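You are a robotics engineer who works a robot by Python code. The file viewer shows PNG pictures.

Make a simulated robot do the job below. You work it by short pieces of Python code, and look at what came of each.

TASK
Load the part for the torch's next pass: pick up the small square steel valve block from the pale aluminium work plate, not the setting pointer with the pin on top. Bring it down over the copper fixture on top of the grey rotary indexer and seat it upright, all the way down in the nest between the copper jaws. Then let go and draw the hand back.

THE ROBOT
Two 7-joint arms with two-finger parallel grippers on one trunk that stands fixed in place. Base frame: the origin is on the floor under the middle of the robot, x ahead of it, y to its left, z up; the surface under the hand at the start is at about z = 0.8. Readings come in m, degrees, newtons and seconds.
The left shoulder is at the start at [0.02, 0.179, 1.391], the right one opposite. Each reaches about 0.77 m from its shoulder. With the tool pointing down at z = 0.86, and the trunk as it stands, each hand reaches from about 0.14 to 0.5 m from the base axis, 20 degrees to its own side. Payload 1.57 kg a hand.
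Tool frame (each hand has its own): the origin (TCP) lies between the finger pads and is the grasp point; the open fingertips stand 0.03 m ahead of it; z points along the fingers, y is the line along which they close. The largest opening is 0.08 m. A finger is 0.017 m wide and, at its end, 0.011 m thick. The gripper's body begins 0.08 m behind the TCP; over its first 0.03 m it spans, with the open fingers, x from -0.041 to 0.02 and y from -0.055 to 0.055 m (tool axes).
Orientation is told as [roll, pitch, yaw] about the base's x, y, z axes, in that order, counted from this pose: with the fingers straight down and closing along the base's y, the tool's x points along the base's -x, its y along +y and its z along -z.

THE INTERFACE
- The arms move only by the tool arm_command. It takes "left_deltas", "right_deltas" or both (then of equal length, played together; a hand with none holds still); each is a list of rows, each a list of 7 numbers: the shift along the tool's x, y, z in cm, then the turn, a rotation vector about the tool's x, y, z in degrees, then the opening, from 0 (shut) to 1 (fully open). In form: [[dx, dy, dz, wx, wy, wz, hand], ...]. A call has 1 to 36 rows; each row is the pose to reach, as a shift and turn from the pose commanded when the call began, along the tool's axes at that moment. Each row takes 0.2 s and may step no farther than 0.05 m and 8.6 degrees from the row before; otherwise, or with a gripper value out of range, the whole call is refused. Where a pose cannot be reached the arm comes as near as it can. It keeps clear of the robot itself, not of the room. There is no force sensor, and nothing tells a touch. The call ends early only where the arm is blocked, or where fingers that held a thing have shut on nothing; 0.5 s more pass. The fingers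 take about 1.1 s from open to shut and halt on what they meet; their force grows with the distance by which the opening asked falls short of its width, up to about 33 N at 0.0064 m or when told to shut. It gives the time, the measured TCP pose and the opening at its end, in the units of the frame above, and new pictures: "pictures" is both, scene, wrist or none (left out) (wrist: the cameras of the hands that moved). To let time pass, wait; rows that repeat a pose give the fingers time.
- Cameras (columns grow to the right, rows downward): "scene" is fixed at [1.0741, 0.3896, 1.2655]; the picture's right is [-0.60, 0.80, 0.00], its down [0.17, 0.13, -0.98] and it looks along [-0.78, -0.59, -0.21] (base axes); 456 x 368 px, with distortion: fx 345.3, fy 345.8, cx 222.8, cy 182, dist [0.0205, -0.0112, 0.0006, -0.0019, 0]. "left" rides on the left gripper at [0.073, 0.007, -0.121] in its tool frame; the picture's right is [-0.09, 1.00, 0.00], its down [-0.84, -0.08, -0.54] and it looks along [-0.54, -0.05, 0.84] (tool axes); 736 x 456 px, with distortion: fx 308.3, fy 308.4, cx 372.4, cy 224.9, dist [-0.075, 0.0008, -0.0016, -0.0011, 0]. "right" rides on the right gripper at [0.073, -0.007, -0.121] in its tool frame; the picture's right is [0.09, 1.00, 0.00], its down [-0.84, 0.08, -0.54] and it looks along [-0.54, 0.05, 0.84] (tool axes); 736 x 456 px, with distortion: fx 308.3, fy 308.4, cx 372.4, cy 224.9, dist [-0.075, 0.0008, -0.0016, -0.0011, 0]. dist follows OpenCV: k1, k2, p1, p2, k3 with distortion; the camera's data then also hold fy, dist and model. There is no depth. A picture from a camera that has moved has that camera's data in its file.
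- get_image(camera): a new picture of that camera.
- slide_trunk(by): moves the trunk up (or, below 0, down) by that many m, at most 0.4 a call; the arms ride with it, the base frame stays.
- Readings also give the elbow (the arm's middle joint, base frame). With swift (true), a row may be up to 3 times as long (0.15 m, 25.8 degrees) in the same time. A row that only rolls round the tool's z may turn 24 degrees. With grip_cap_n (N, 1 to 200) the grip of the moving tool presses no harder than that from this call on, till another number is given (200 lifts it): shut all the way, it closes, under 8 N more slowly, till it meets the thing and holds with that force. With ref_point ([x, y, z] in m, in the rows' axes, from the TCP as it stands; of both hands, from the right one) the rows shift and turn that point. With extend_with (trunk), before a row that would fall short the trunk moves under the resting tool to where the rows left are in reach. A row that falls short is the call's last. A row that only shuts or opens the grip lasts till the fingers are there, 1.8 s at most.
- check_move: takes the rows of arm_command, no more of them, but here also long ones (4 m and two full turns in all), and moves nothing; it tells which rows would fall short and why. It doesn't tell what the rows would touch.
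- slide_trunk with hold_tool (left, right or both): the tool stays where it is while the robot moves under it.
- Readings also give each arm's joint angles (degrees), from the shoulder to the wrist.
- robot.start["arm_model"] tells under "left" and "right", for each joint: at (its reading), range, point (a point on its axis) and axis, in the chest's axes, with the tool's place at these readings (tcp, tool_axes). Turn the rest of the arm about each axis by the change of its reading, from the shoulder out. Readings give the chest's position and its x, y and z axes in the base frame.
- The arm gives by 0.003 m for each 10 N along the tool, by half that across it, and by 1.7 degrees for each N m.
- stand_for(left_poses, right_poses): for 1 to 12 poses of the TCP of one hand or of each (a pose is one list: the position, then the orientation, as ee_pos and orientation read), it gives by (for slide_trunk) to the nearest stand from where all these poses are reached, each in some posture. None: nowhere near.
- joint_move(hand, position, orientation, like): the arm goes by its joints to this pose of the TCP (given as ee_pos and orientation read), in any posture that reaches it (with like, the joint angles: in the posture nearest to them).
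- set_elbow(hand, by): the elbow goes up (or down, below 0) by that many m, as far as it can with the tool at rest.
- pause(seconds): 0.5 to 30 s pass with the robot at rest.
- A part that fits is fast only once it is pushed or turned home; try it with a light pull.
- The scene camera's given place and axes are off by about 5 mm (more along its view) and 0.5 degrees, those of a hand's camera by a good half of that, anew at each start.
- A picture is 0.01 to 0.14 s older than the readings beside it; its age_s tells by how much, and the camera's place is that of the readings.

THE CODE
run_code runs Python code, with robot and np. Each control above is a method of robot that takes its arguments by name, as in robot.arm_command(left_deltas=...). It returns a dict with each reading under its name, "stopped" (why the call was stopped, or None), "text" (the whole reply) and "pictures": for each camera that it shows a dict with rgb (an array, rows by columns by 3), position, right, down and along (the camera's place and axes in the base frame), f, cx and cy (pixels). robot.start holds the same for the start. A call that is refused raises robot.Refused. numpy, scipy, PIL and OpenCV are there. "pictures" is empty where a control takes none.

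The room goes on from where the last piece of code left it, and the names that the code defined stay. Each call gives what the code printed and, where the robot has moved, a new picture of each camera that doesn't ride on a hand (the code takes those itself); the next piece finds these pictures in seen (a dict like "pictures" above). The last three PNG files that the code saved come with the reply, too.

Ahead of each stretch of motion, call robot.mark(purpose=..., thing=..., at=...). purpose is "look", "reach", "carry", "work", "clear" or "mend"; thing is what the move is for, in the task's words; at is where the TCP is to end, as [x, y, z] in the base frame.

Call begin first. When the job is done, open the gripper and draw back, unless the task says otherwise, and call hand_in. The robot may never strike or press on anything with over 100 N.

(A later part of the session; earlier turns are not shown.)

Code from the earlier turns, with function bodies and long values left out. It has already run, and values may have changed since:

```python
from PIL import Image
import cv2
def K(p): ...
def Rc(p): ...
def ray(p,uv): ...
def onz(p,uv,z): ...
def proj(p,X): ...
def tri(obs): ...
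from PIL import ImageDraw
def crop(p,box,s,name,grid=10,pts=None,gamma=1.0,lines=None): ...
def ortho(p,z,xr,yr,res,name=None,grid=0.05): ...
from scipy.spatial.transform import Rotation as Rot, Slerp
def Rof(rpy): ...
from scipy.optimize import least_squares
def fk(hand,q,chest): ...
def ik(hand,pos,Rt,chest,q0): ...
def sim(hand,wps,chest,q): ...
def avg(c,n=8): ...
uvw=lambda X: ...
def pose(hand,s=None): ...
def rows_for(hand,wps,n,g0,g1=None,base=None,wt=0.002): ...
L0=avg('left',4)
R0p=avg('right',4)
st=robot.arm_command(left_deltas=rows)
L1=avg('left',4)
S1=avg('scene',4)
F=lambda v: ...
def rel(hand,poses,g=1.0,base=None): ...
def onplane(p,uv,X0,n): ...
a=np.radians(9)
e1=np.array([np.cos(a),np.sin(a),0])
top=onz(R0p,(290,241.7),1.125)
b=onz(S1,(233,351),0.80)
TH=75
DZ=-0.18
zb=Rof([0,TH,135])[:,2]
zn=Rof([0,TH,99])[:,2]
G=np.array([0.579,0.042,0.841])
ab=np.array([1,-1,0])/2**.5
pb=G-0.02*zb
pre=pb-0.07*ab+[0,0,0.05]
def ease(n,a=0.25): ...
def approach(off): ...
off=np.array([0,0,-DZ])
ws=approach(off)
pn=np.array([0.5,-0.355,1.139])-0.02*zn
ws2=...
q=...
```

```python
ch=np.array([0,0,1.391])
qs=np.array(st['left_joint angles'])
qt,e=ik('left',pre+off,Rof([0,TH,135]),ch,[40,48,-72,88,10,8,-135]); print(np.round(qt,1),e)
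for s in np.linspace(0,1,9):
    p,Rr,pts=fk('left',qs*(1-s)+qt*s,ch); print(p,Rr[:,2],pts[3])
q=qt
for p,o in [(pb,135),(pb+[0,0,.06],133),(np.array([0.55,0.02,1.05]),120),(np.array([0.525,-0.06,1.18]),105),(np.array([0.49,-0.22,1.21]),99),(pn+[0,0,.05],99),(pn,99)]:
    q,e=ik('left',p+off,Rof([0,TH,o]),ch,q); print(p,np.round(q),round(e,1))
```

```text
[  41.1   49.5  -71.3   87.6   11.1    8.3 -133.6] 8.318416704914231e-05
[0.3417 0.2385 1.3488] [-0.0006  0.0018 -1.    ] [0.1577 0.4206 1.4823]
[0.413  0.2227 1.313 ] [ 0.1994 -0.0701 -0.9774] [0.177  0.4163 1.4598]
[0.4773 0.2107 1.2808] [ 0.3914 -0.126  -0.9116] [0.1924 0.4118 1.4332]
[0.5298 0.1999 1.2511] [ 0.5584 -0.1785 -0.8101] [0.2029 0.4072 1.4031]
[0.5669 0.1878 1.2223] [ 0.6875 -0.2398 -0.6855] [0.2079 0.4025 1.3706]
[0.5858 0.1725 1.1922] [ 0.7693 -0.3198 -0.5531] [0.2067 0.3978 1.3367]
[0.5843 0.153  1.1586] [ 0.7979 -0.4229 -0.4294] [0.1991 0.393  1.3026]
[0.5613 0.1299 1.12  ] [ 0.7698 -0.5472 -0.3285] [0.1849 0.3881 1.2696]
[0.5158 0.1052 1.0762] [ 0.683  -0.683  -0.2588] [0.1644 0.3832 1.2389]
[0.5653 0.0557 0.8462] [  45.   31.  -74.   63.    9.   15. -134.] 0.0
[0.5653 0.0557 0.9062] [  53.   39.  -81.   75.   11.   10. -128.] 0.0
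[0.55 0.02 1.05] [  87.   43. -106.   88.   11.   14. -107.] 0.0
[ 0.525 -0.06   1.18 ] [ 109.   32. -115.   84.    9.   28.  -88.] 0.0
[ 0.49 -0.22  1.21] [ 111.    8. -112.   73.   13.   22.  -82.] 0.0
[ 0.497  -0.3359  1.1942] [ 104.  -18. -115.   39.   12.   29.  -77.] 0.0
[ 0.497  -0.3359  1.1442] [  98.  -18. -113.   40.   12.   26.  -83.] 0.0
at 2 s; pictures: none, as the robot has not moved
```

```python
robot.mark(purpose='reach',thing='steel valve block',at=F(pre+off))
st=robot.joint_move(hand='left',position=F(pre+off),orientation=[0,TH,135],like=F(qt)); print(st['text'])
L2=avg('left',4); S2=avg('scene',4); st2=st
crop(L2,(0,0,736,456),2,'a.png',grid=50,gamma=0.8)
```

```text
time_s: 6.0
left_ee_pos: [0.5168, 0.1061, 1.0762]
left_orientation: [-0.3, 75.1, 134.6]
left_width: 0.0801
left_joint angles: [40.1, 49.2, -70.1, 87.4, 6.7, 8.5, -130.0]
left_elbow: [0.1622, 0.3812, 1.2374]
right_ee_pos: [0.3145, -0.2482, 1.3784]
right_orientation: [0.0, 0.0, 0.0]
right_width: 0.0798
right_joint angles: [-14.9, 128.0, 35.4, 111.9, -50.3, 89.6, -141.4]
right_elbow: [0.0913, -0.397, 1.5716]
trunk travel left (down, up): [-0.444, 0.126]
chest position: [0.0004, 0.0007, 1.391]
chest axes: [[1.0, 0.0, 0.0], [0.0, 1.0, 0.0], [0.0, 0.0, 1.0]]
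at 6 s; pictures: scene, a.png
```

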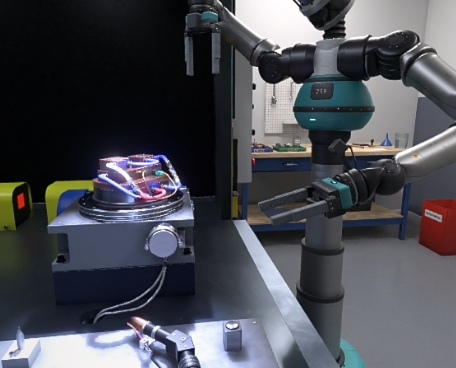

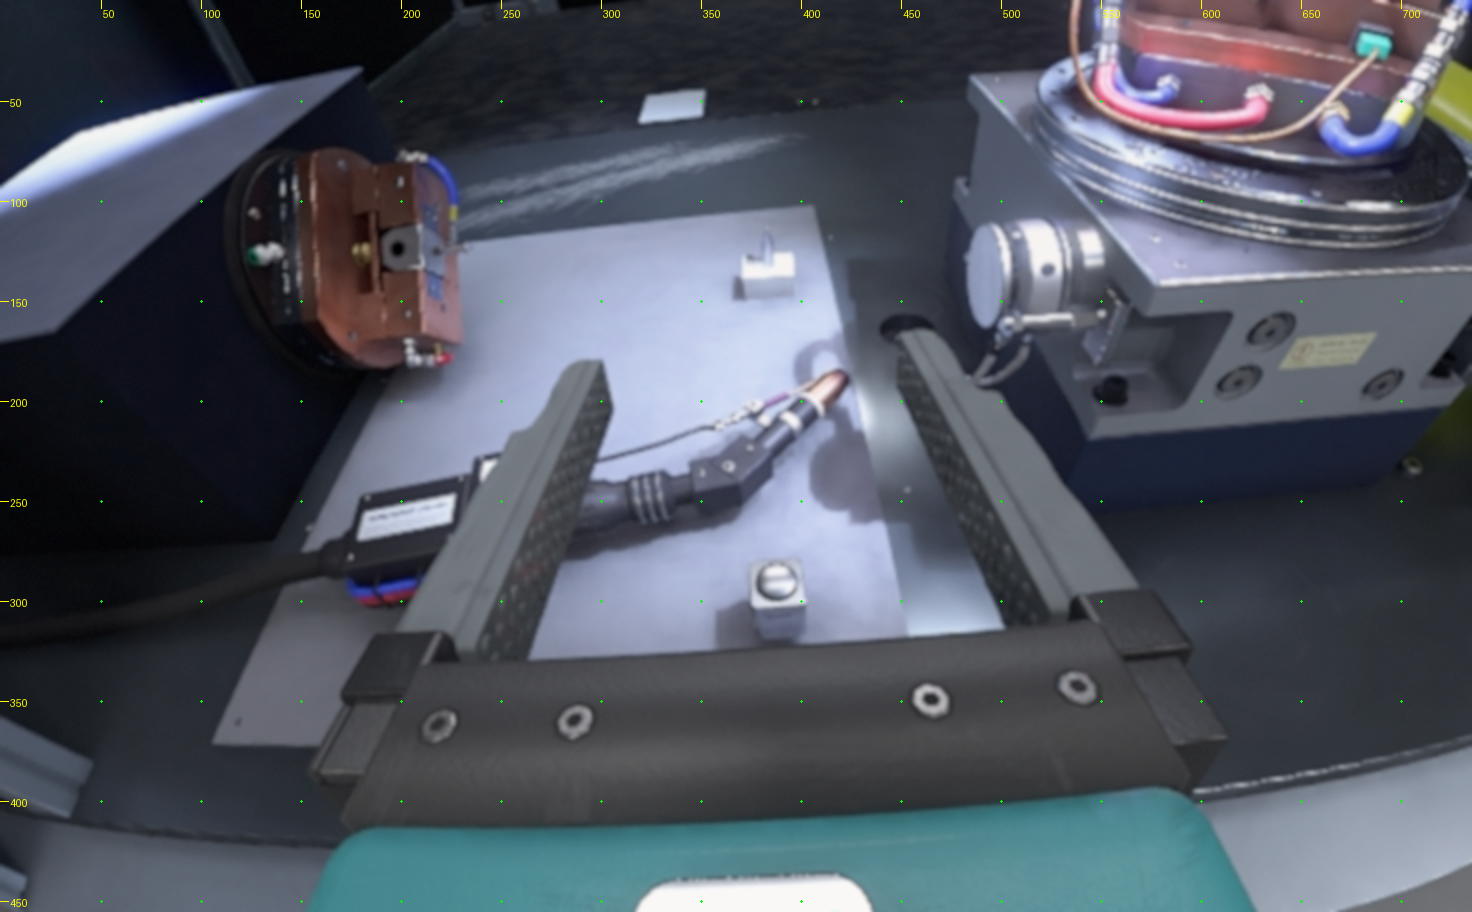

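```python
W=[(pb,135),(pb+[0,0,.06],133),(np.array([0.55,0.02,1.05]),120),(np.array([0.525,-0.06,1.18]),105),(np.array([0.49,-0.22,1.21]),99),(pn+[0,0,.05],99),(pn,99),(pn+[.006,-.008,0],99)]
t=robot.check_move(left_deltas=rel('left',[(p+off,[0,TH,o]) for p,o in W],0.5))['text']; print(t)
if t.startswith('every'):
    robot.mark(purpose='reach',thing='steel valve block',at=F(pre))
    st=robot.slide_trunk(by=DZ); print(st['text'])
    L3=avg('left',4); S3=avg('scene',4); R3=avg('right',4); st3=st
    crop(L3,(0,0,736,456),2,'a.png',grid=50,gamma=0.8)
    crop(R3,(0,0,736,456),2,'b.png',grid=50,gamma=0.8)
```

```text
every row is in reach
time_s: 8.8
left_ee_pos: [0.5149, 0.1046, 0.8956]
left_orientation: [0.2, 75.0, 135.1]
left_width: 0.0801
left_joint angles: [40.3, 49.2, -70.1, 87.4, 6.5, 8.4, -129.5]
left_elbow: [0.1648, 0.3821, 1.0624]
right_ee_pos: [0.3152, -0.2485, 1.1996]
right_orientation: [0.0, -0.1, 0.1]
right_width: 0.0798
right_joint angles: [-14.8, 128.0, 35.6, 111.8, -50.2, 89.8, -141.3]
right_elbow: [0.0887, -0.3999, 1.3893]
trunk travel left (down, up): [-0.265, 0.305]
chest position: [0.0011, -0.0001, 1.2119]
chest axes: [[1.0, 0.0, 0.0], [0.0, 1.0, 0.0], [0.0, 0.0, 1.0]]
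at 9 s; pictures: scene, a.png, b.png
```

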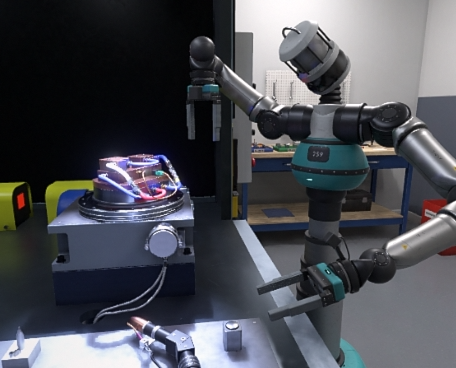

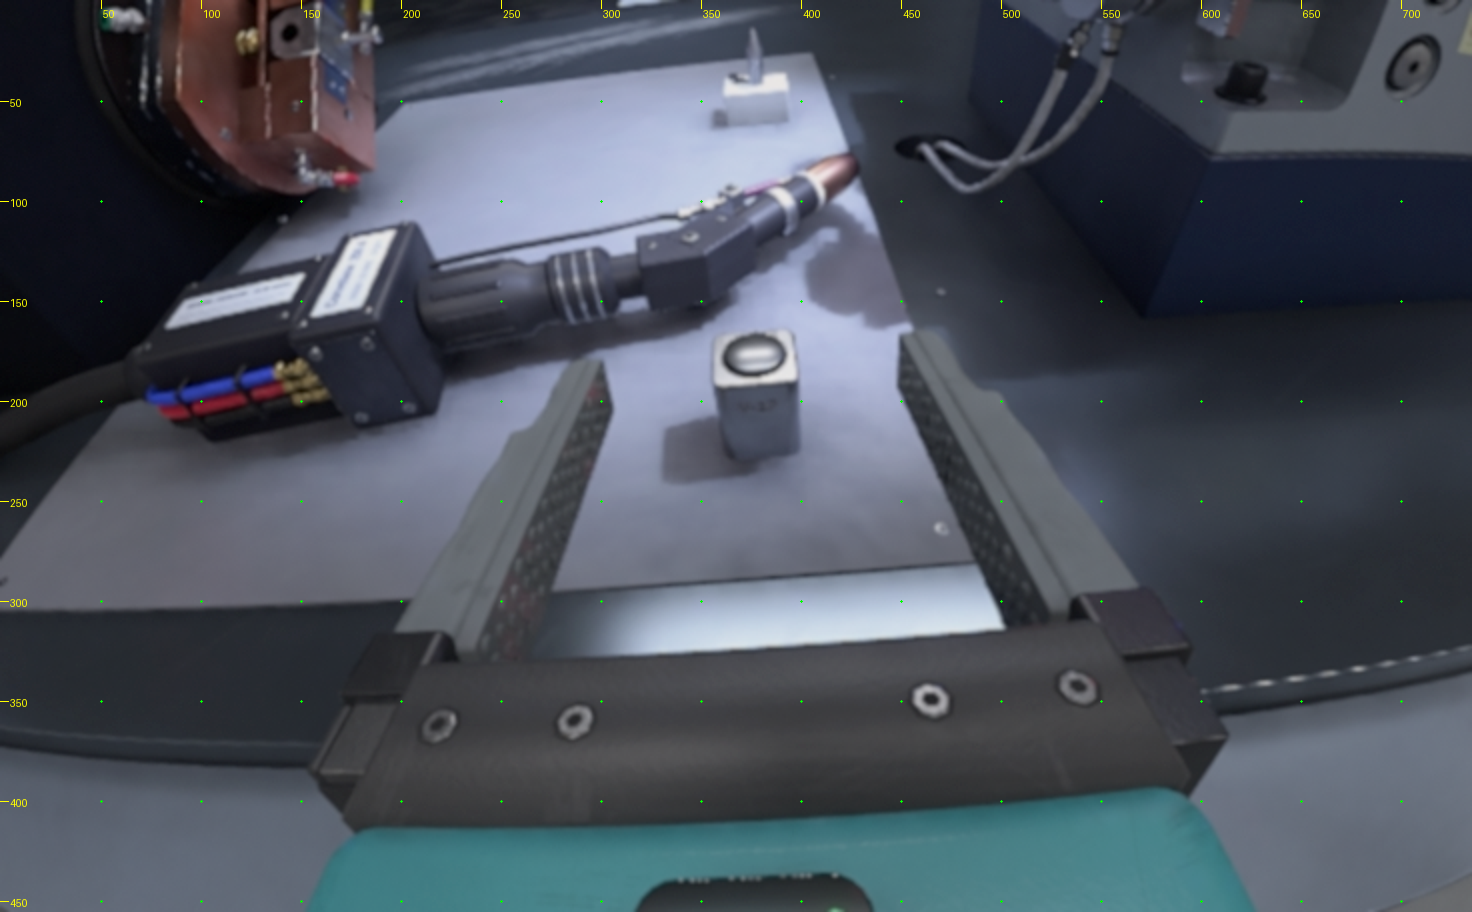

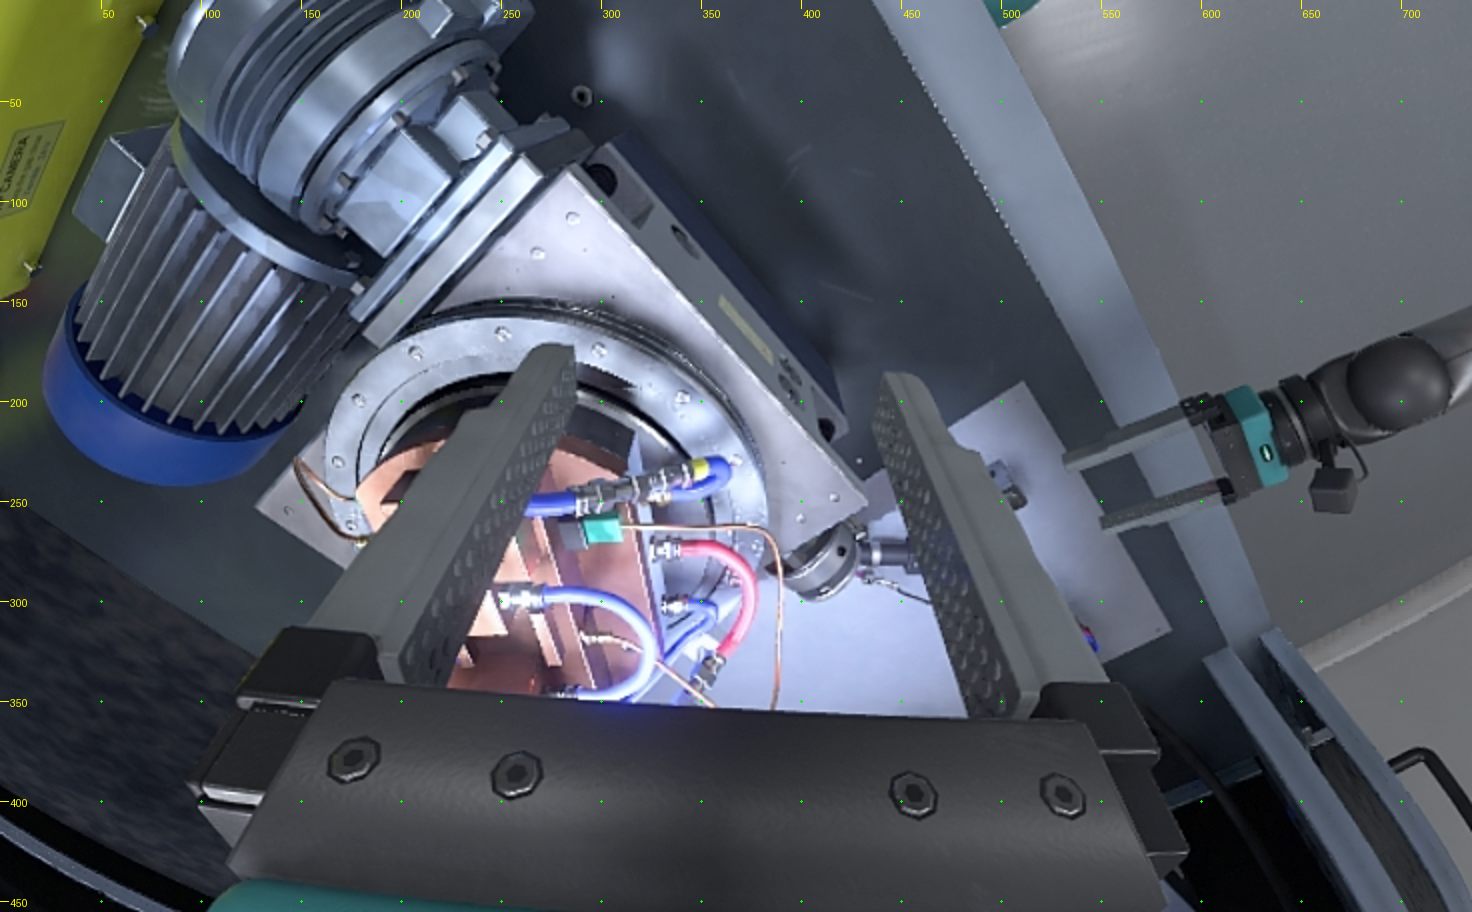

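```python
V=dict(L0=L0,L1=L1,L2=L2,L3=L3,R0=R0p,R3=R3,S=S1)
OB=dict(
A=dict(L0=(381,114.5),L1=(365.8,186.3),L3=(470,263.5),R0=(481,164),R3=(510,198),S=(254,322)),
B=dict(L0=(381,104.5),L1=(359.5,181.5),R0=(483,157),R3=(511,190)),
C=dict(L2=(406.5,102.5),L3=(405,26),R0=(297.5,284)),
D=dict(L1=(553.5,166),L2=(106,371),R0=(554,270),R3=(585,314)),
E=dict(L0=(277,146),L1=(307,285),L2=(576,142),R0=(417,191),R3=(433.5,250),S=(193.5,219)),
F=dict(L0=(172.5,26.5),L1=(210.5,243),L2=(705,233),R0=(311,44),R3=(290,47.5)),
I=dict(L2=(453,244),L3=(470,145),R3=(429,230)),
K1=dict(R0=(405.5,188),R3=(417,248),L2=(590,131)),
K2=dict(R0=(392,197),R3=(400,259),L2=(577,119)),
M1=dict(R0=(314,83.5),R3=(286,108.5),L0=(136,57)),
M2=dict(R0=(301.5,95),R3=(268.5,126),L0=(130.5,73)),
N1=dict(R0=(350.5,145),R3=(341,198),L0=(208,130)),
N2=dict(R0=(323,127.5),R3=(299,174.5),L0=(181.5,110)),
N3=dict(R0=(290,121),R3=(250.5,166),L0=(151,98)),
T=dict(L0=(369,195.5),L1=(410,244),L2=(363.5,232.5),L3=(344,118),S=(182.5,338.5)),
)
def montage(items,name,h=8,s=9,cols=9,gamma=0.8):
    n=len(items); w=2*h*s; im=Image.new('RGB',(cols*(w+2),((n-1)//cols+1)*(w+2)))
    for i,(lab,p,(u,v)) in enumerate(items):
        M=np.array([[1/s,0,u-h+.5/s],[0,1/s,v-h+.5/s]])
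        a=cv2.warpAffine(p['rgb'],M,(w,w),flags=cv2.INTER_CUBIC|cv2.WARP_INVERSE_MAP).astype(float)
        a=(a-a.min())/(a.max()-a.min()); t=Image.fromarray((255*a**gamma).astype(np.uint8)); d=ImageDraw.Draw(t)
        d.ellipse([w/2-2,w/2-2,w/2+2,w/2+2],fill='red'); d.text((2,2),lab,fill='lime')
        im.paste(t,((i%cols)*(w+2),(i//cols)*(w+2)))
    im.save(name)
montage([(k+' '+v,V[v],uv) for k,o in OB.items() for v,uv in o.items()],'a.png')
crop(L3,(340,155,415,240),12,'b.png',grid=5)
crop(L2,(360,268,415,328),16,'c.png',grid=5)
```

```text
at 9 s; pictures: a.png, b.png, c.png
```

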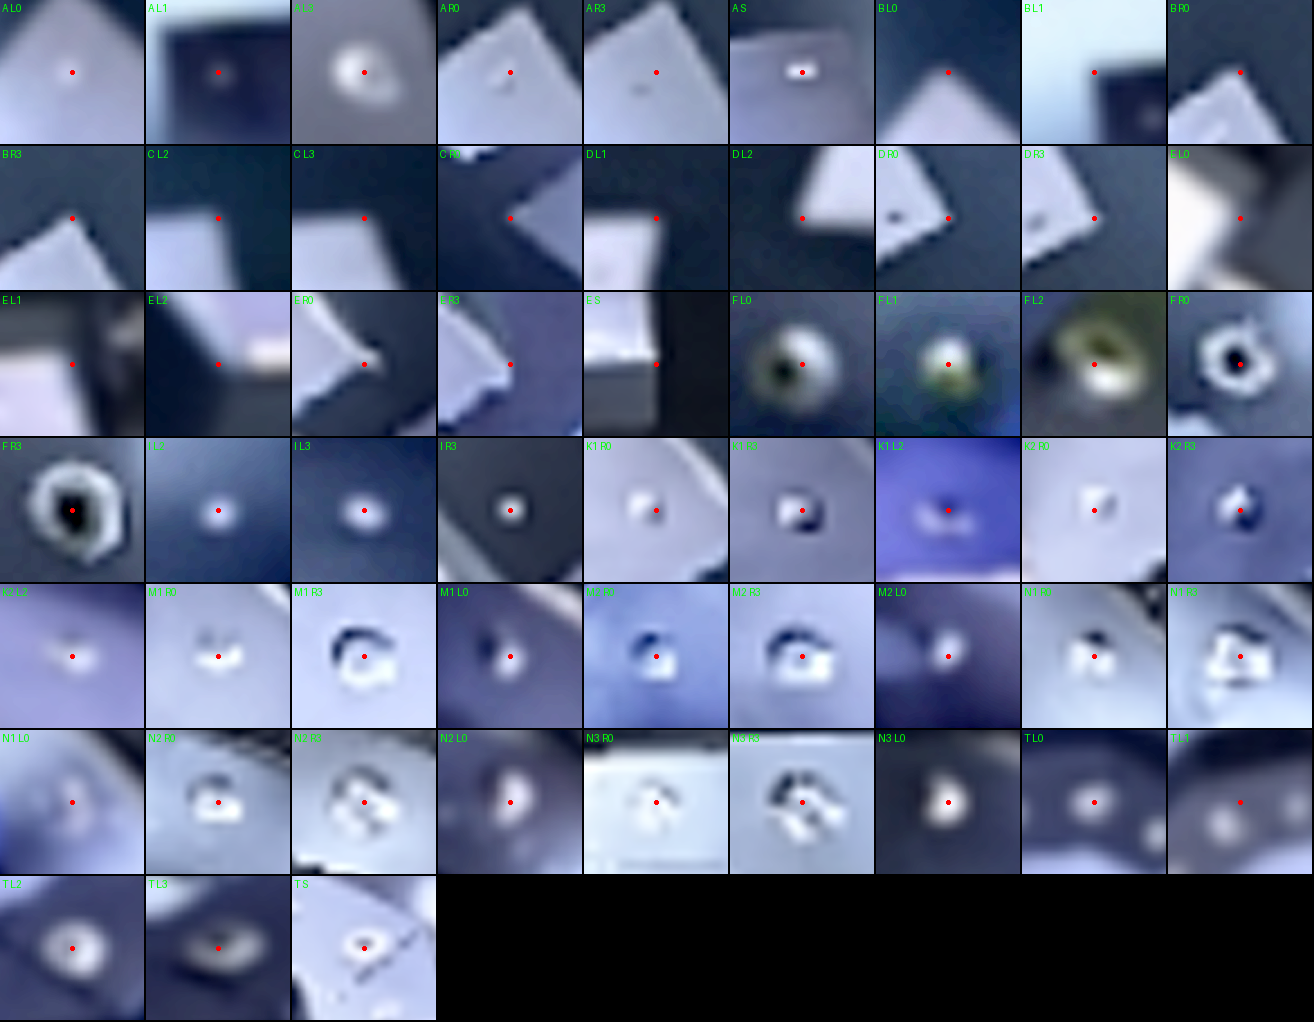

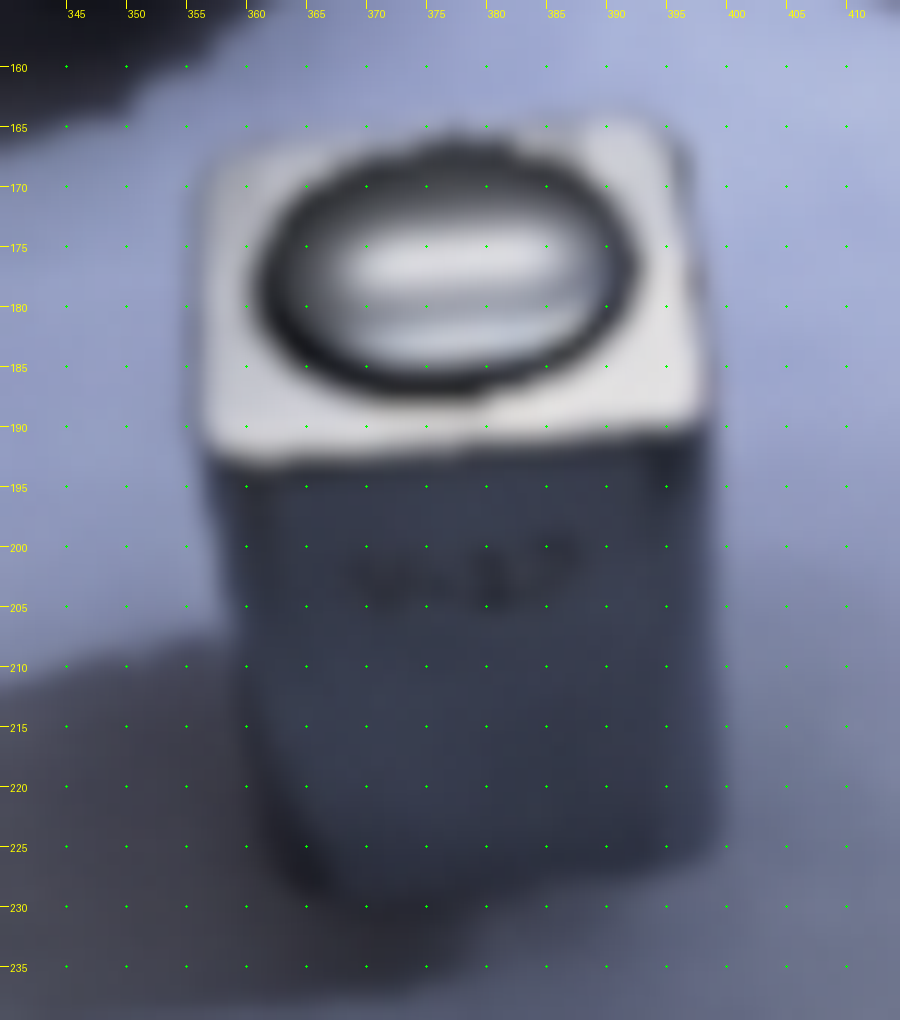

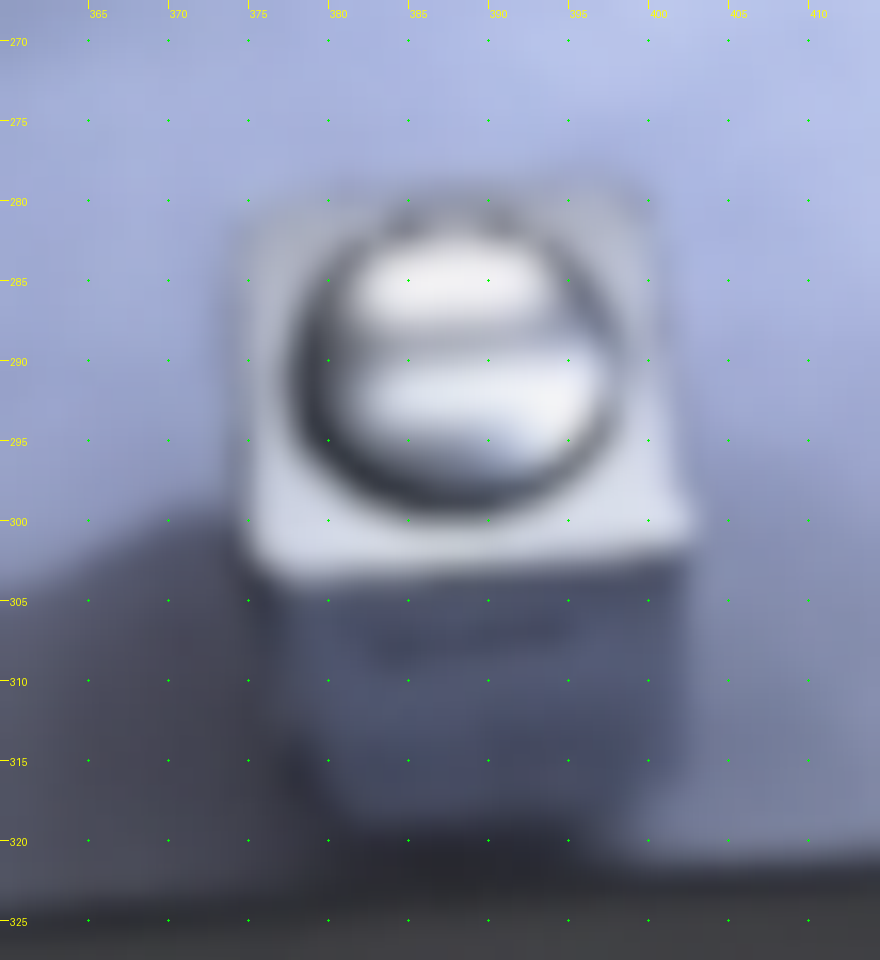

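```python
def toolpts(hand,s,X):
    p,Rr=pose(hand,s); return p+np.array(X)@Rr.T
ln=[proj(L3,toolpts('left',st3,[[.0085,s*.04,z] for z in np.linspace(-.06,.03,8)]+[[-.0085,s*.04,z] for z in np.linspace(.03,-.06,8)])) for s in (-1,1)]
crop(L3,(230,150,530,340),5,'a.png',grid=10,gamma=0.7,lines=ln)
crop(L2,(270,155,480,230),7,'b.png',grid=5,gamma=0.7)
crop(R3,(200,235,345,365),8,'c.png',grid=5)
```

```text
at 9 s; pictures: a.png, b.png, c.png
```

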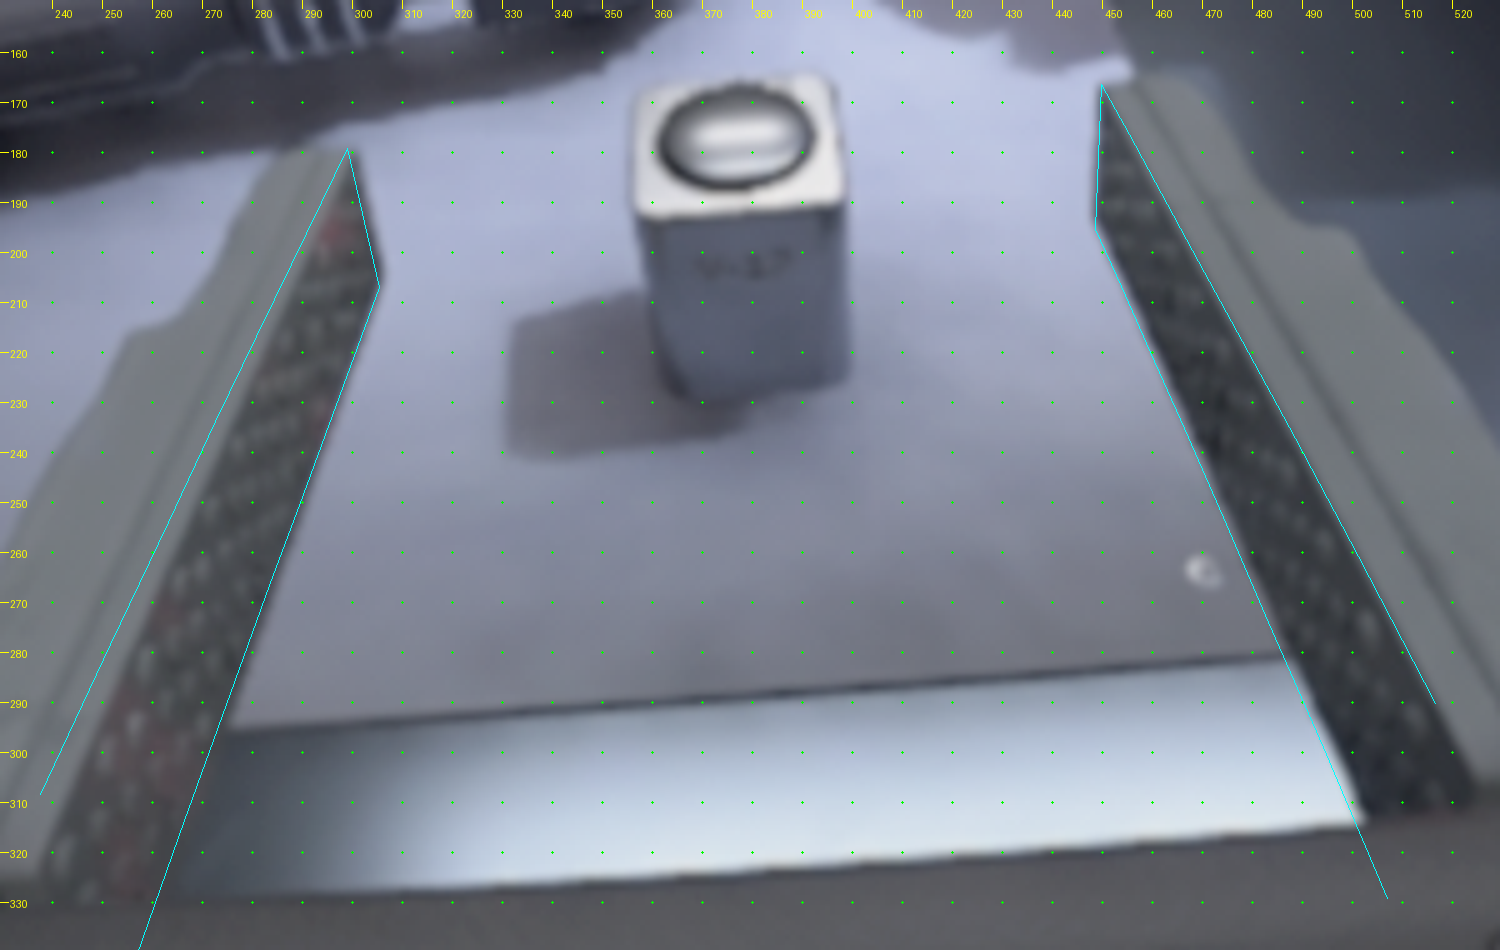

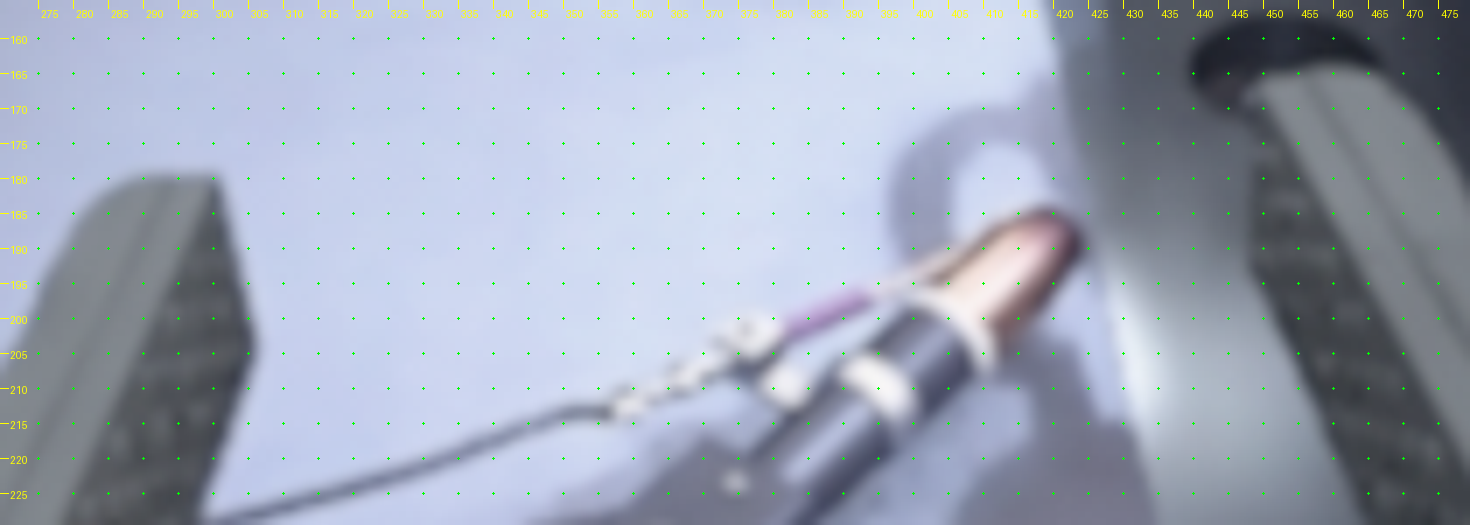

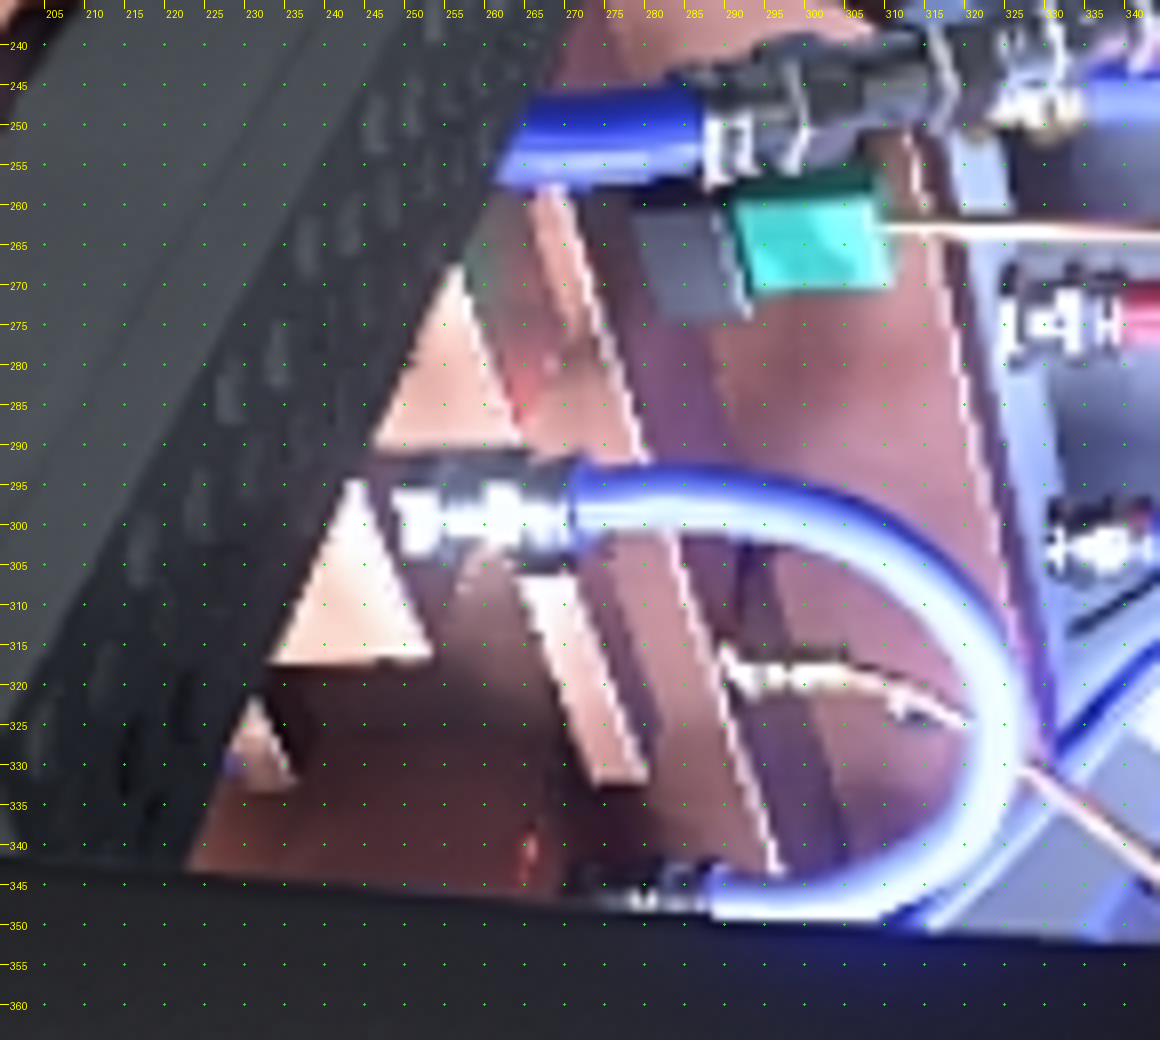

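```python
OB=dict(
A=dict(L0=(381,114.5),L1=(365.9,186.5),L3=(470.2,264),R0=(480.2,164.9),R3=(508.3,199.3),S=(253.9,321.9)),
B=dict(L0=(380.6,103.8),L1=(359.6,181.3),R0=(482.4,156.5),R3=(511,189.6)),
C=dict(L2=(406.7,101.8),L3=(405.4,25.8),R0=(297.2,283.8)),
D=dict(L1=(554.3,165.7),L2=(105.3,371.6),R0=(554.4,270.2),R3=(585.6,314.6)),
E=dict(L0=(276.7,145.5),L1=(306.5,283.3),L2=(576,142.5),R0=(418.5,190.8),R3=(434,251.8),S=(193.5,218.6)),
I=dict(L2=(453,244.3),L3=(470,145.3),R3=(429.1,229.8)),
K1=dict(R0=(404.6,187.7),R3=(416.8,248.2),L2=(589.6,131.4)),
K2=dict(R0=(392.4,196.3),R3=(400,258.9),L2=(576.8,119)),
M1=dict(R0=(314,83),R3=(286,108.6),L0=(135,56.7)),
M2=dict(R0=(301.4,95),R3=(268.3,126),L0=(130.3,72.3)),
N1=dict(R0=(350.3,144.8),R3=(340.8,198)),
N2=dict(R0=(322.7,127.2),R3=(298.8,174.4),L0=(181.3,109.6)),
N3=dict(R0=(290,121.4),R3=(251,166.4),L0=(150.3,97.8)),
T=dict(L0=(368.9,195.5),L1=(408.3,246.5),L2=(363.7,232.6),L3=(344.5,118),S=(182.7,338.2)),
)
# models: name -> params
def Rz(a): return Rot.from_euler('z',a,degrees=True).as_matrix()
M0=dict(bx=.579,by=.042,bz=.8,ba=-45,bw=.016,bh=.045, nx=.5,ny=-.355,nz=1.098,na=9,jg=.02,jh=.027,jn=.016,jf=-.026,jl=.08,rn=.018,rf=-.018,rw=.007,rh=.006,sy=-.012,s1=.038,s2=.067)
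def B_(m,f,l,h): return np.array([m['bx'],m['by'],m['bz']])+Rz(m['ba'])@[f*m['bw'],l*m['bw'],h*m['bh']]
def N_(m,x,y,z): return np.array([m['nx'],m['ny'],m['nz']])+Rz(m['na'])@[x,y,z]
MO=[ # (function, {view:uv})
(lambda m:B_(m,-1,1,1),dict(L3=(355.8,193.6),L2=(374.5,304.2),L0=(396.7,157.7),S=(241.7,329.7))),
(lambda m:B_(m,-1,-1,1),dict(L3=(398.8,190.2),L2=(403,302),L0=(385.5,148.7),S=(238.5,319.8))),
(lambda m:B_(m,1,-1,1),dict(L3=(396,164.2),L2=(400,278.3),L0=(375.3,159.3),S=(222.5,321))),
(lambda m:B_(m,1,1,1),dict(L3=(356,167.7),L2=(373.7,280.5),L0=(387,168.5),S=(224.5,331.7),R0=(474.7,214))),
(lambda m:B_(m,-1,0,0),dict(L3=(381.2,228.8),L2=(390,318.6))),
(lambda m:B_(m,0,1,0),dict(S=(233,350.8))),
(lambda m:N_(m,m['s1'],m['sy'],m['jh']),dict(L0=(128.5,224.4),R0=(283.3,251.5))),
(lambda m:N_(m,m['s2'],m['sy'],m['jh']),dict(L0=(139.7,239.3),R0=(287.2,265.7))),
(lambda m:N_(m,-m['s1'],m['sy'],m['jh']),dict(L0=(99.8,181.6),S=(136,155.3))),
(lambda m:N_(m,-m['s2'],m['sy'],m['jh']),dict(L0=(87,163.7),S=(143,154))),
(lambda m:N_(m,m['jl'],m['jf'],m['jh']),dict(L0=(135.3,248.3),R0=(277.5,271.8),S=(98.5,158.7))),
(lambda m:N_(m,m['jg'],m['jf'],m['jh']),dict(L0=(112.5,217.7))),
(lambda m:N_(m,m['jg'],m['jn'],m['jh']),dict(L0=(137.2,211),R0=(299.2,241.3))),
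(lambda m:N_(m,-m['jg'],m['jn'],m['jh']),dict(L0=(121.7,186.8),R0=(293.8,217.3),R3=(253.5,316.7))),
(lambda m:N_(m,-m['jg'],m['jf'],m['jh']),dict(L0=(98.3,194.6))),
(lambda m:N_(m,m['jg'],m['rn'],m['rh']),dict(L0=(145,205.7),R0=(303.7,233.5),R3=(273.7,332.5))),
(lambda m:N_(m,m['jg'],m['rn']+m['rw'],m['rh']),dict(L0=(150.5,204),R0=(309,233.4),R3=(280.7,332.2))),
(lambda m:N_(m,-m['jg'],m['rn'],m['rh']),dict(L0=(130.5,181.8),R0=(299.7,211.5))),
(lambda m:N_(m,m['jg'],m['rf'],m['rh']),dict(L0=(125.5,210.5),R0=(279,235),R3=(236.5,333))),
(lambda m:N_(m,m['jg'],m['rf'],0),dict(L0=(128.7,208.3),R0=(280.5,232.6))),
]
TOOL=dict(L=[((.0078,-.04,.03),(300.8,179.3)),((-.0078,-.04,.03),(306.3,205)),((.0078,.04,.03),(448.8,166.5)),((-.0078,.04,.03),(448,193))])
WORLD=[('S',toolpts('right',robot.start,[0,-.0455,.03]),(189.6,75)),('S',toolpts('right',robot.start,[0,.0455,.03]),(215,73.2)),('S',toolpts('left',robot.start,[0,-.0455,.03]),(257.3,64.6)),('S',toolpts('left',robot.start,[0,.0455,.03]),(296.8,61))]
def corr(p,d):
    q=dict(p); Rm=Rc(p); U,_,Vt=np.linalg.svd(Rm); Rm=U@Vt
    q['position']=p['position']+Rm@d[:3]/1000; Rn=Rm@Rot.from_rotvec(d[3:],degrees=True).as_matrix()
    q['right'],q['down'],q['along']=Rn.T; return q
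def BA(verbose=True):
    ks=list(M0); sc=np.array([1 if k in('ba','na') else 1000 for k in ks]); vs=list(V); pk=list(OB)
    x0=np.r_[np.array([M0[k] for k in ks])*sc,np.zeros(18+6*len(vs)),np.concatenate([tri([(V[v],uv) for v,uv in OB[k].items()])[0] for k in pk])*1000]
    def un(x):
        m=dict(zip(ks,x[:len(ks)]/sc)); i=len(ks); mt=dict(zip('LRS',x[i:i+18].reshape(3,6))); i+=18
        pv=dict(zip(vs,x[i:i+6*len(vs)].reshape(-1,6))); i+=6*len(vs)
        return m,mt,pv,dict(zip(pk,x[i:].reshape(-1,3)/1000)),{v:corr(V[v],mt[v[0]]+pv[v]) for v in vs}
    def f(x,rep=False):
        m,mt,pv,pt,C=un(x); r=[];lab=[]
        for k in pk:
            for v,uv in OB[k].items(): r.append((proj(C[v],pt[k])[0]-uv)/.4); lab.append((k,v))
        for i,(fn,o) in enumerate(MO):
            X=fn(m)
            for v,uv in o.items(): r.append((proj(C[v],X)[0]-uv)/.6); lab.append((i,v))
        for X,uv in TOOL['L']: r.append((proj(corr(L3,mt['L']),toolpts('left',st3,X))[0]-uv)/1.); lab.append(('tool',X))
        for v,X,uv in WORLD: r.append((proj(C[v],X)[0]-uv)/.7); lab.append(('w',v))
        if rep: return [(l,np.round(e,1)) for l,e in zip(lab,r) if np.abs(e).max()>1.8]
        for c in 'LR': r.append(mt[c]/[2,2,2,.25,.25,.25])
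        r.append(mt['S']/[4,4,8,.4,.4,.4])
        for v in vs: r.append(pv[v]/(np.array([.6,.6,.6,.12,.12,.12])*(.01 if v[0]=='S' else 1)))
        return np.concatenate(r)
    s=least_squares(f,x0,loss='soft_l1',f_scale=2,max_nfev=25)
    m,mt,pv,pt,C=un(s.x); sd=np.sqrt(np.diag(np.linalg.pinv(s.jac.T@s.jac)))
    if verbose:
        print({k:(round(float(m[k]),4),round(float(sd[i]),1)) for i,k in enumerate(ks)}); print(mt); print(pv); print(f(s.x,True)); print({k:pt[k] for k in 'ABCDEI'},s.cost)
    return m,mt,pv,pt,C
m,mt,pv,pt,C=BA()
```

```text
{'bx': (0.5799, 0.9), 'by': (0.0406, 0.8), 'bz': (0.8001, 1.5), 'ba': (-44.9225, 0.5), 'bw': (0.0166, 0.2), 'bh': (0.0427, 0.8), 'nx': (0.4883, 1.0), 'ny': (-0.2958, 1.0), 'nz': (1.1086, 1.5), 'na': (7.9257, 0.4), 'jg': (0.0199, 0.3), 'jh': (0.0236, 1.2), 'jn': (-0.0377, 0.5), 'jf': (-0.0831, 0.7), 'jl': (0.0777, 0.9), 'rn': (-0.0336, 0.5), 'rf': (-0.0723, 0.6), 'rw': (0.0081, 0.7), 'rh': (0.0069, 1.1), 'sy': (-0.0648, 0.5), 's1': (0.0364, 0.6), 's2': (0.0646, 0.6)}
{'L': array([-0.406 ,  0.5208, -3.7024, -0.202 ,  0.0562, -0.0253]), 'R': array([ 3.8855, -0.0291,  1.4123,  0.3001,  0.135 , -0.0623]), 'S': array([ 1.597 ,  4.6847,  2.9069,  0.0453, -0.0137,  0.2525])}
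{'L0': array([-0.1538, -0.1966, -0.0845,  0.1073, -0.1354, -0.0793]), 'L1': array([ 0.0827,  0.2696, -0.2491, -0.1196,  0.0542, -0.0293]), 'L2': array([ 0.0615,  0.2703, -0.0507, -0.1454,  0.0552,  0.0155]), 'L3': array([-0.1502, -0.0433, -0.1752,  0.065 ,  0.0099,  0.07  ]), 'R0': array([-0.0297, -0.1762, -0.2148,  0.0409,  0.0083, -0.0599]), 'R3': array([0.2885, 0.1735, 0.3447, 0.019 , 0.0219, 0.0447]), 'S': array([ 0.,  0.,  0.,  0., -0.,  0.])}
[(('A', 'R3'), array([-1.9,  1.2])), (('E', 'R3'), array([ 1.8, -0.7])), (('N2', 'R0'), array([-3.7, 17.2])), (('N2', 'R3'), array([ 8.7, -2.8])), (('N3', 'R3'), array([ 18.3, -22.4])), (('N3', 'L0'), array([-2.4, 16.4])), ((10, 'S'), array([-0.5,  2.6])), ((13, 'R3'), array([0.6, 4.7])), ((14, 'L0'), array([-2.7, -0.1]))]
{'A': array([0.4905, 0.0366, 0.8015]), 'B': array([0.4698, 0.0371, 0.7996]), 'C': array([ 0.9228, -0.4161,  0.8005]), 'D': array([0.8014, 0.3695, 0.7964]), 'E': array([ 0.4804, -0.1438,  0.998 ]), 'I': array([ 0.5748, -0.1015,  0.7993])} 219.51448614295947
at 9 s; pictures: none, as the robot has not moved
```

```python
for k in ('N1','N2','N3'): OB.pop(k)
M0=dict(bx=.579,by=.042,bz=.8,ba=-45,bw=.016,bh=.045, nx=.5,ny=-.355,nz=1.098,na=9,jg=.02,jh=.027,jh1=.027,jn=.016,jn1=.016,jf=-.026,jf1=-.026,jl=.08,rn=.018,rl=.02,rw=.007,rh=.006,sy=-.012,sy1=-.012,s1=.038,s2=.067,t1=.038,t2=.067)
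MO=MO[:6]+[
(lambda m:N_(m,m['s1'],m['sy'],m['jh']),dict(L0=(128.5,224.4),R0=(283.3,251.5))),
(lambda m:N_(m,m['s2'],m['sy'],m['jh']),dict(L0=(139.7,239.3),R0=(287.2,265.7))),
(lambda m:N_(m,-m['t1'],m['sy1'],m['jh1']),dict(L0=(99.8,181.6),S=(136,155.3))),
(lambda m:N_(m,-m['t2'],m['sy1'],m['jh1']),dict(L0=(87,163.7),S=(143,154))),
(lambda m:N_(m,m['jl'],m['jf'],m['jh']),dict(L0=(135.3,248.3),R0=(277.5,271.8),S=(98.5,158.7))),
(lambda m:N_(m,m['jg'],m['jf'],m['jh']),dict(L0=(112.5,217.7))),
(lambda m:N_(m,m['jg'],m['jn'],m['jh']),dict(L0=(137.2,211),R0=(299.2,241.3))),
(lambda m:N_(m,-m['jg'],m['jn1'],m['jh1']),dict(L0=(121.7,186.8),R0=(293.8,217.3),R3=(253.5,316.7))),
(lambda m:N_(m,-m['jg'],m['jf1'],m['jh1']),dict(L0=(98.3,194.6))),
(lambda m:N_(m,m['rl'],m['rn'],m['rh']),dict(L0=(145,205.7),R0=(303.7,233.5),R3=(273.7,332.5))),
(lambda m:N_(m,m['rl'],m['rn']+m['rw'],m['rh']),dict(L0=(150.5,204),R0=(309,233.4),R3=(280.7,332.2))),
(lambda m:N_(m,-m['rl'],m['rn'],m['rh']),dict(L0=(130.5,181.8),R0=(299.7,211.5))),
(lambda m:N_(m,m['rl'],-m['rn'],m['rh']),dict(L0=(125.5,210.5),R0=(279,235),R3=(236.5,333))),
(lambda m:N_(m,m['jg'],-m['rn'],0),dict(L0=(128.7,208.3),R0=(280.5,232.6))),
(lambda m:N_(m,m['jl'],m['jf'],0),dict(S=(99.4,169.7))),
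]
m,mt,pv,pt,C=BA()
def box(fn,x0,x1,y0,y1,z0,z1):
    c=[(x0,y0),(x1,y0),(x1,y1),(x0,y1),(x0,y0)]
    return [[fn(x,y,z) for x,y in c] for z in (z0,z1)]+[[fn(x,y,z0),fn(x,y,z1)] for x,y in c[:4]]
def wire(m):
    fn=lambda x,y,z:N_(m,x,y,z)
    return box(fn,m['jg'],m['jl'],m['jf'],m['jn'],0,m['jh'])+box(fn,-m['jg'],-m['jl'],m['jf1'],m['jn1'],0,m['jh1'])+box(fn,-m['rl'],m['rl'],m['rn'],m['rn']+m['rw'],0,m['rh'])+box(fn,-m['rl'],m['rl'],-m['rn'],-m['rn']-m['rw'],0,m['rh'])
crop(L0,(65,140,175,255),9,'a.png',lines=[proj(C['L0'],w) for w in wire(m)])
crop(S1,(92,145,167,190),16,'b.png',lines=[proj(C['S'],w) for w in wire(m)])
crop(L3,(340,155,415,240),12,'c.png',grid=5,lines=[proj(C['L3'],w) for w in box(lambda x,y,z:B_(m,x,y,z),-1,1,-1,1,0,1)])
```

```text
{'bx': (0.58, 0.9), 'by': (0.0407, 0.8), 'bz': (0.8004, 1.5), 'ba': (-44.9331, 0.5), 'bw': (0.0166, 0.2), 'bh': (0.0427, 0.7), 'nx': (0.4949, 1.1), 'ny': (-0.3474, 1.3), 'nz': (1.1094, 1.3), 'na': (8.6574, 0.6), 'jg': (0.0194, 0.4), 'jh': (0.0254, 1.1), 'jh1': (0.0211, 1.2), 'jn': (0.0161, 0.9), 'jn1': (0.0142, 0.8), 'jf': (-0.0306, 1.0), 'jf1': (-0.0299, 1.5), 'jl': (0.0769, 0.9), 'rn': (0.0195, 0.3), 'rl': (0.0195, 0.4), 'rw': (0.0078, 0.7), 'rh': (0.0077, 1.0), 'sy': (-0.012, 0.9), 'sy1': (-0.0129, 1.2), 's1': (0.0361, 0.8), 's2': (0.0641, 0.9), 't1': (0.0357, 0.8), 't2': (0.064, 0.8)}
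{'L': array([-0.4334,  0.6197, -3.895 , -0.1807,  0.0519, -0.0017]), 'R': array([ 4.6506, -0.8904,  1.1613,  0.1649,  0.0648, -0.1852]), 'S': array([ 1.7279,  3.5784,  3.2137, -0.0313, -0.0171,  0.2774])}
{'L0': array([-0.2417, -0.1088, -0.1246,  0.0718, -0.1303, -0.0253]), 'L1': array([ 0.1125,  0.2864, -0.242 , -0.1363,  0.0688, -0.0384]), 'L2': array([ 0.0563,  0.3029, -0.0671, -0.1205,  0.0427, -0.0088]), 'L3': array([-0.2044, -0.1142, -0.1692,  0.0909, -0.0102,  0.0578]), 'R0': array([ 0.1218, -0.1277, -0.2243,  0.0909,  0.0279,  0.0082]), 'R3': array([ 0.153 ,  0.0488,  0.333 , -0.0499, -0.013 , -0.0492]), 'S': array([ 0.,  0.,  0., -0., -0.,  0.])}
[(('E', 'R3'), array([ 2. , -0.7]))]
{'A': array([0.4906, 0.0366, 0.8014]), 'B': array([0.4703, 0.0371, 0.7987]), 'C': array([ 0.923 , -0.4159,  0.8012]), 'D': array([0.8016, 0.3696, 0.7965]), 'E': array([ 0.4804, -0.1437,  0.9982]), 'I': array([ 0.5752, -0.1018,  0.7993])} 38.49122092971359
at 9 s; pictures: a.png, b.png, c.png
```

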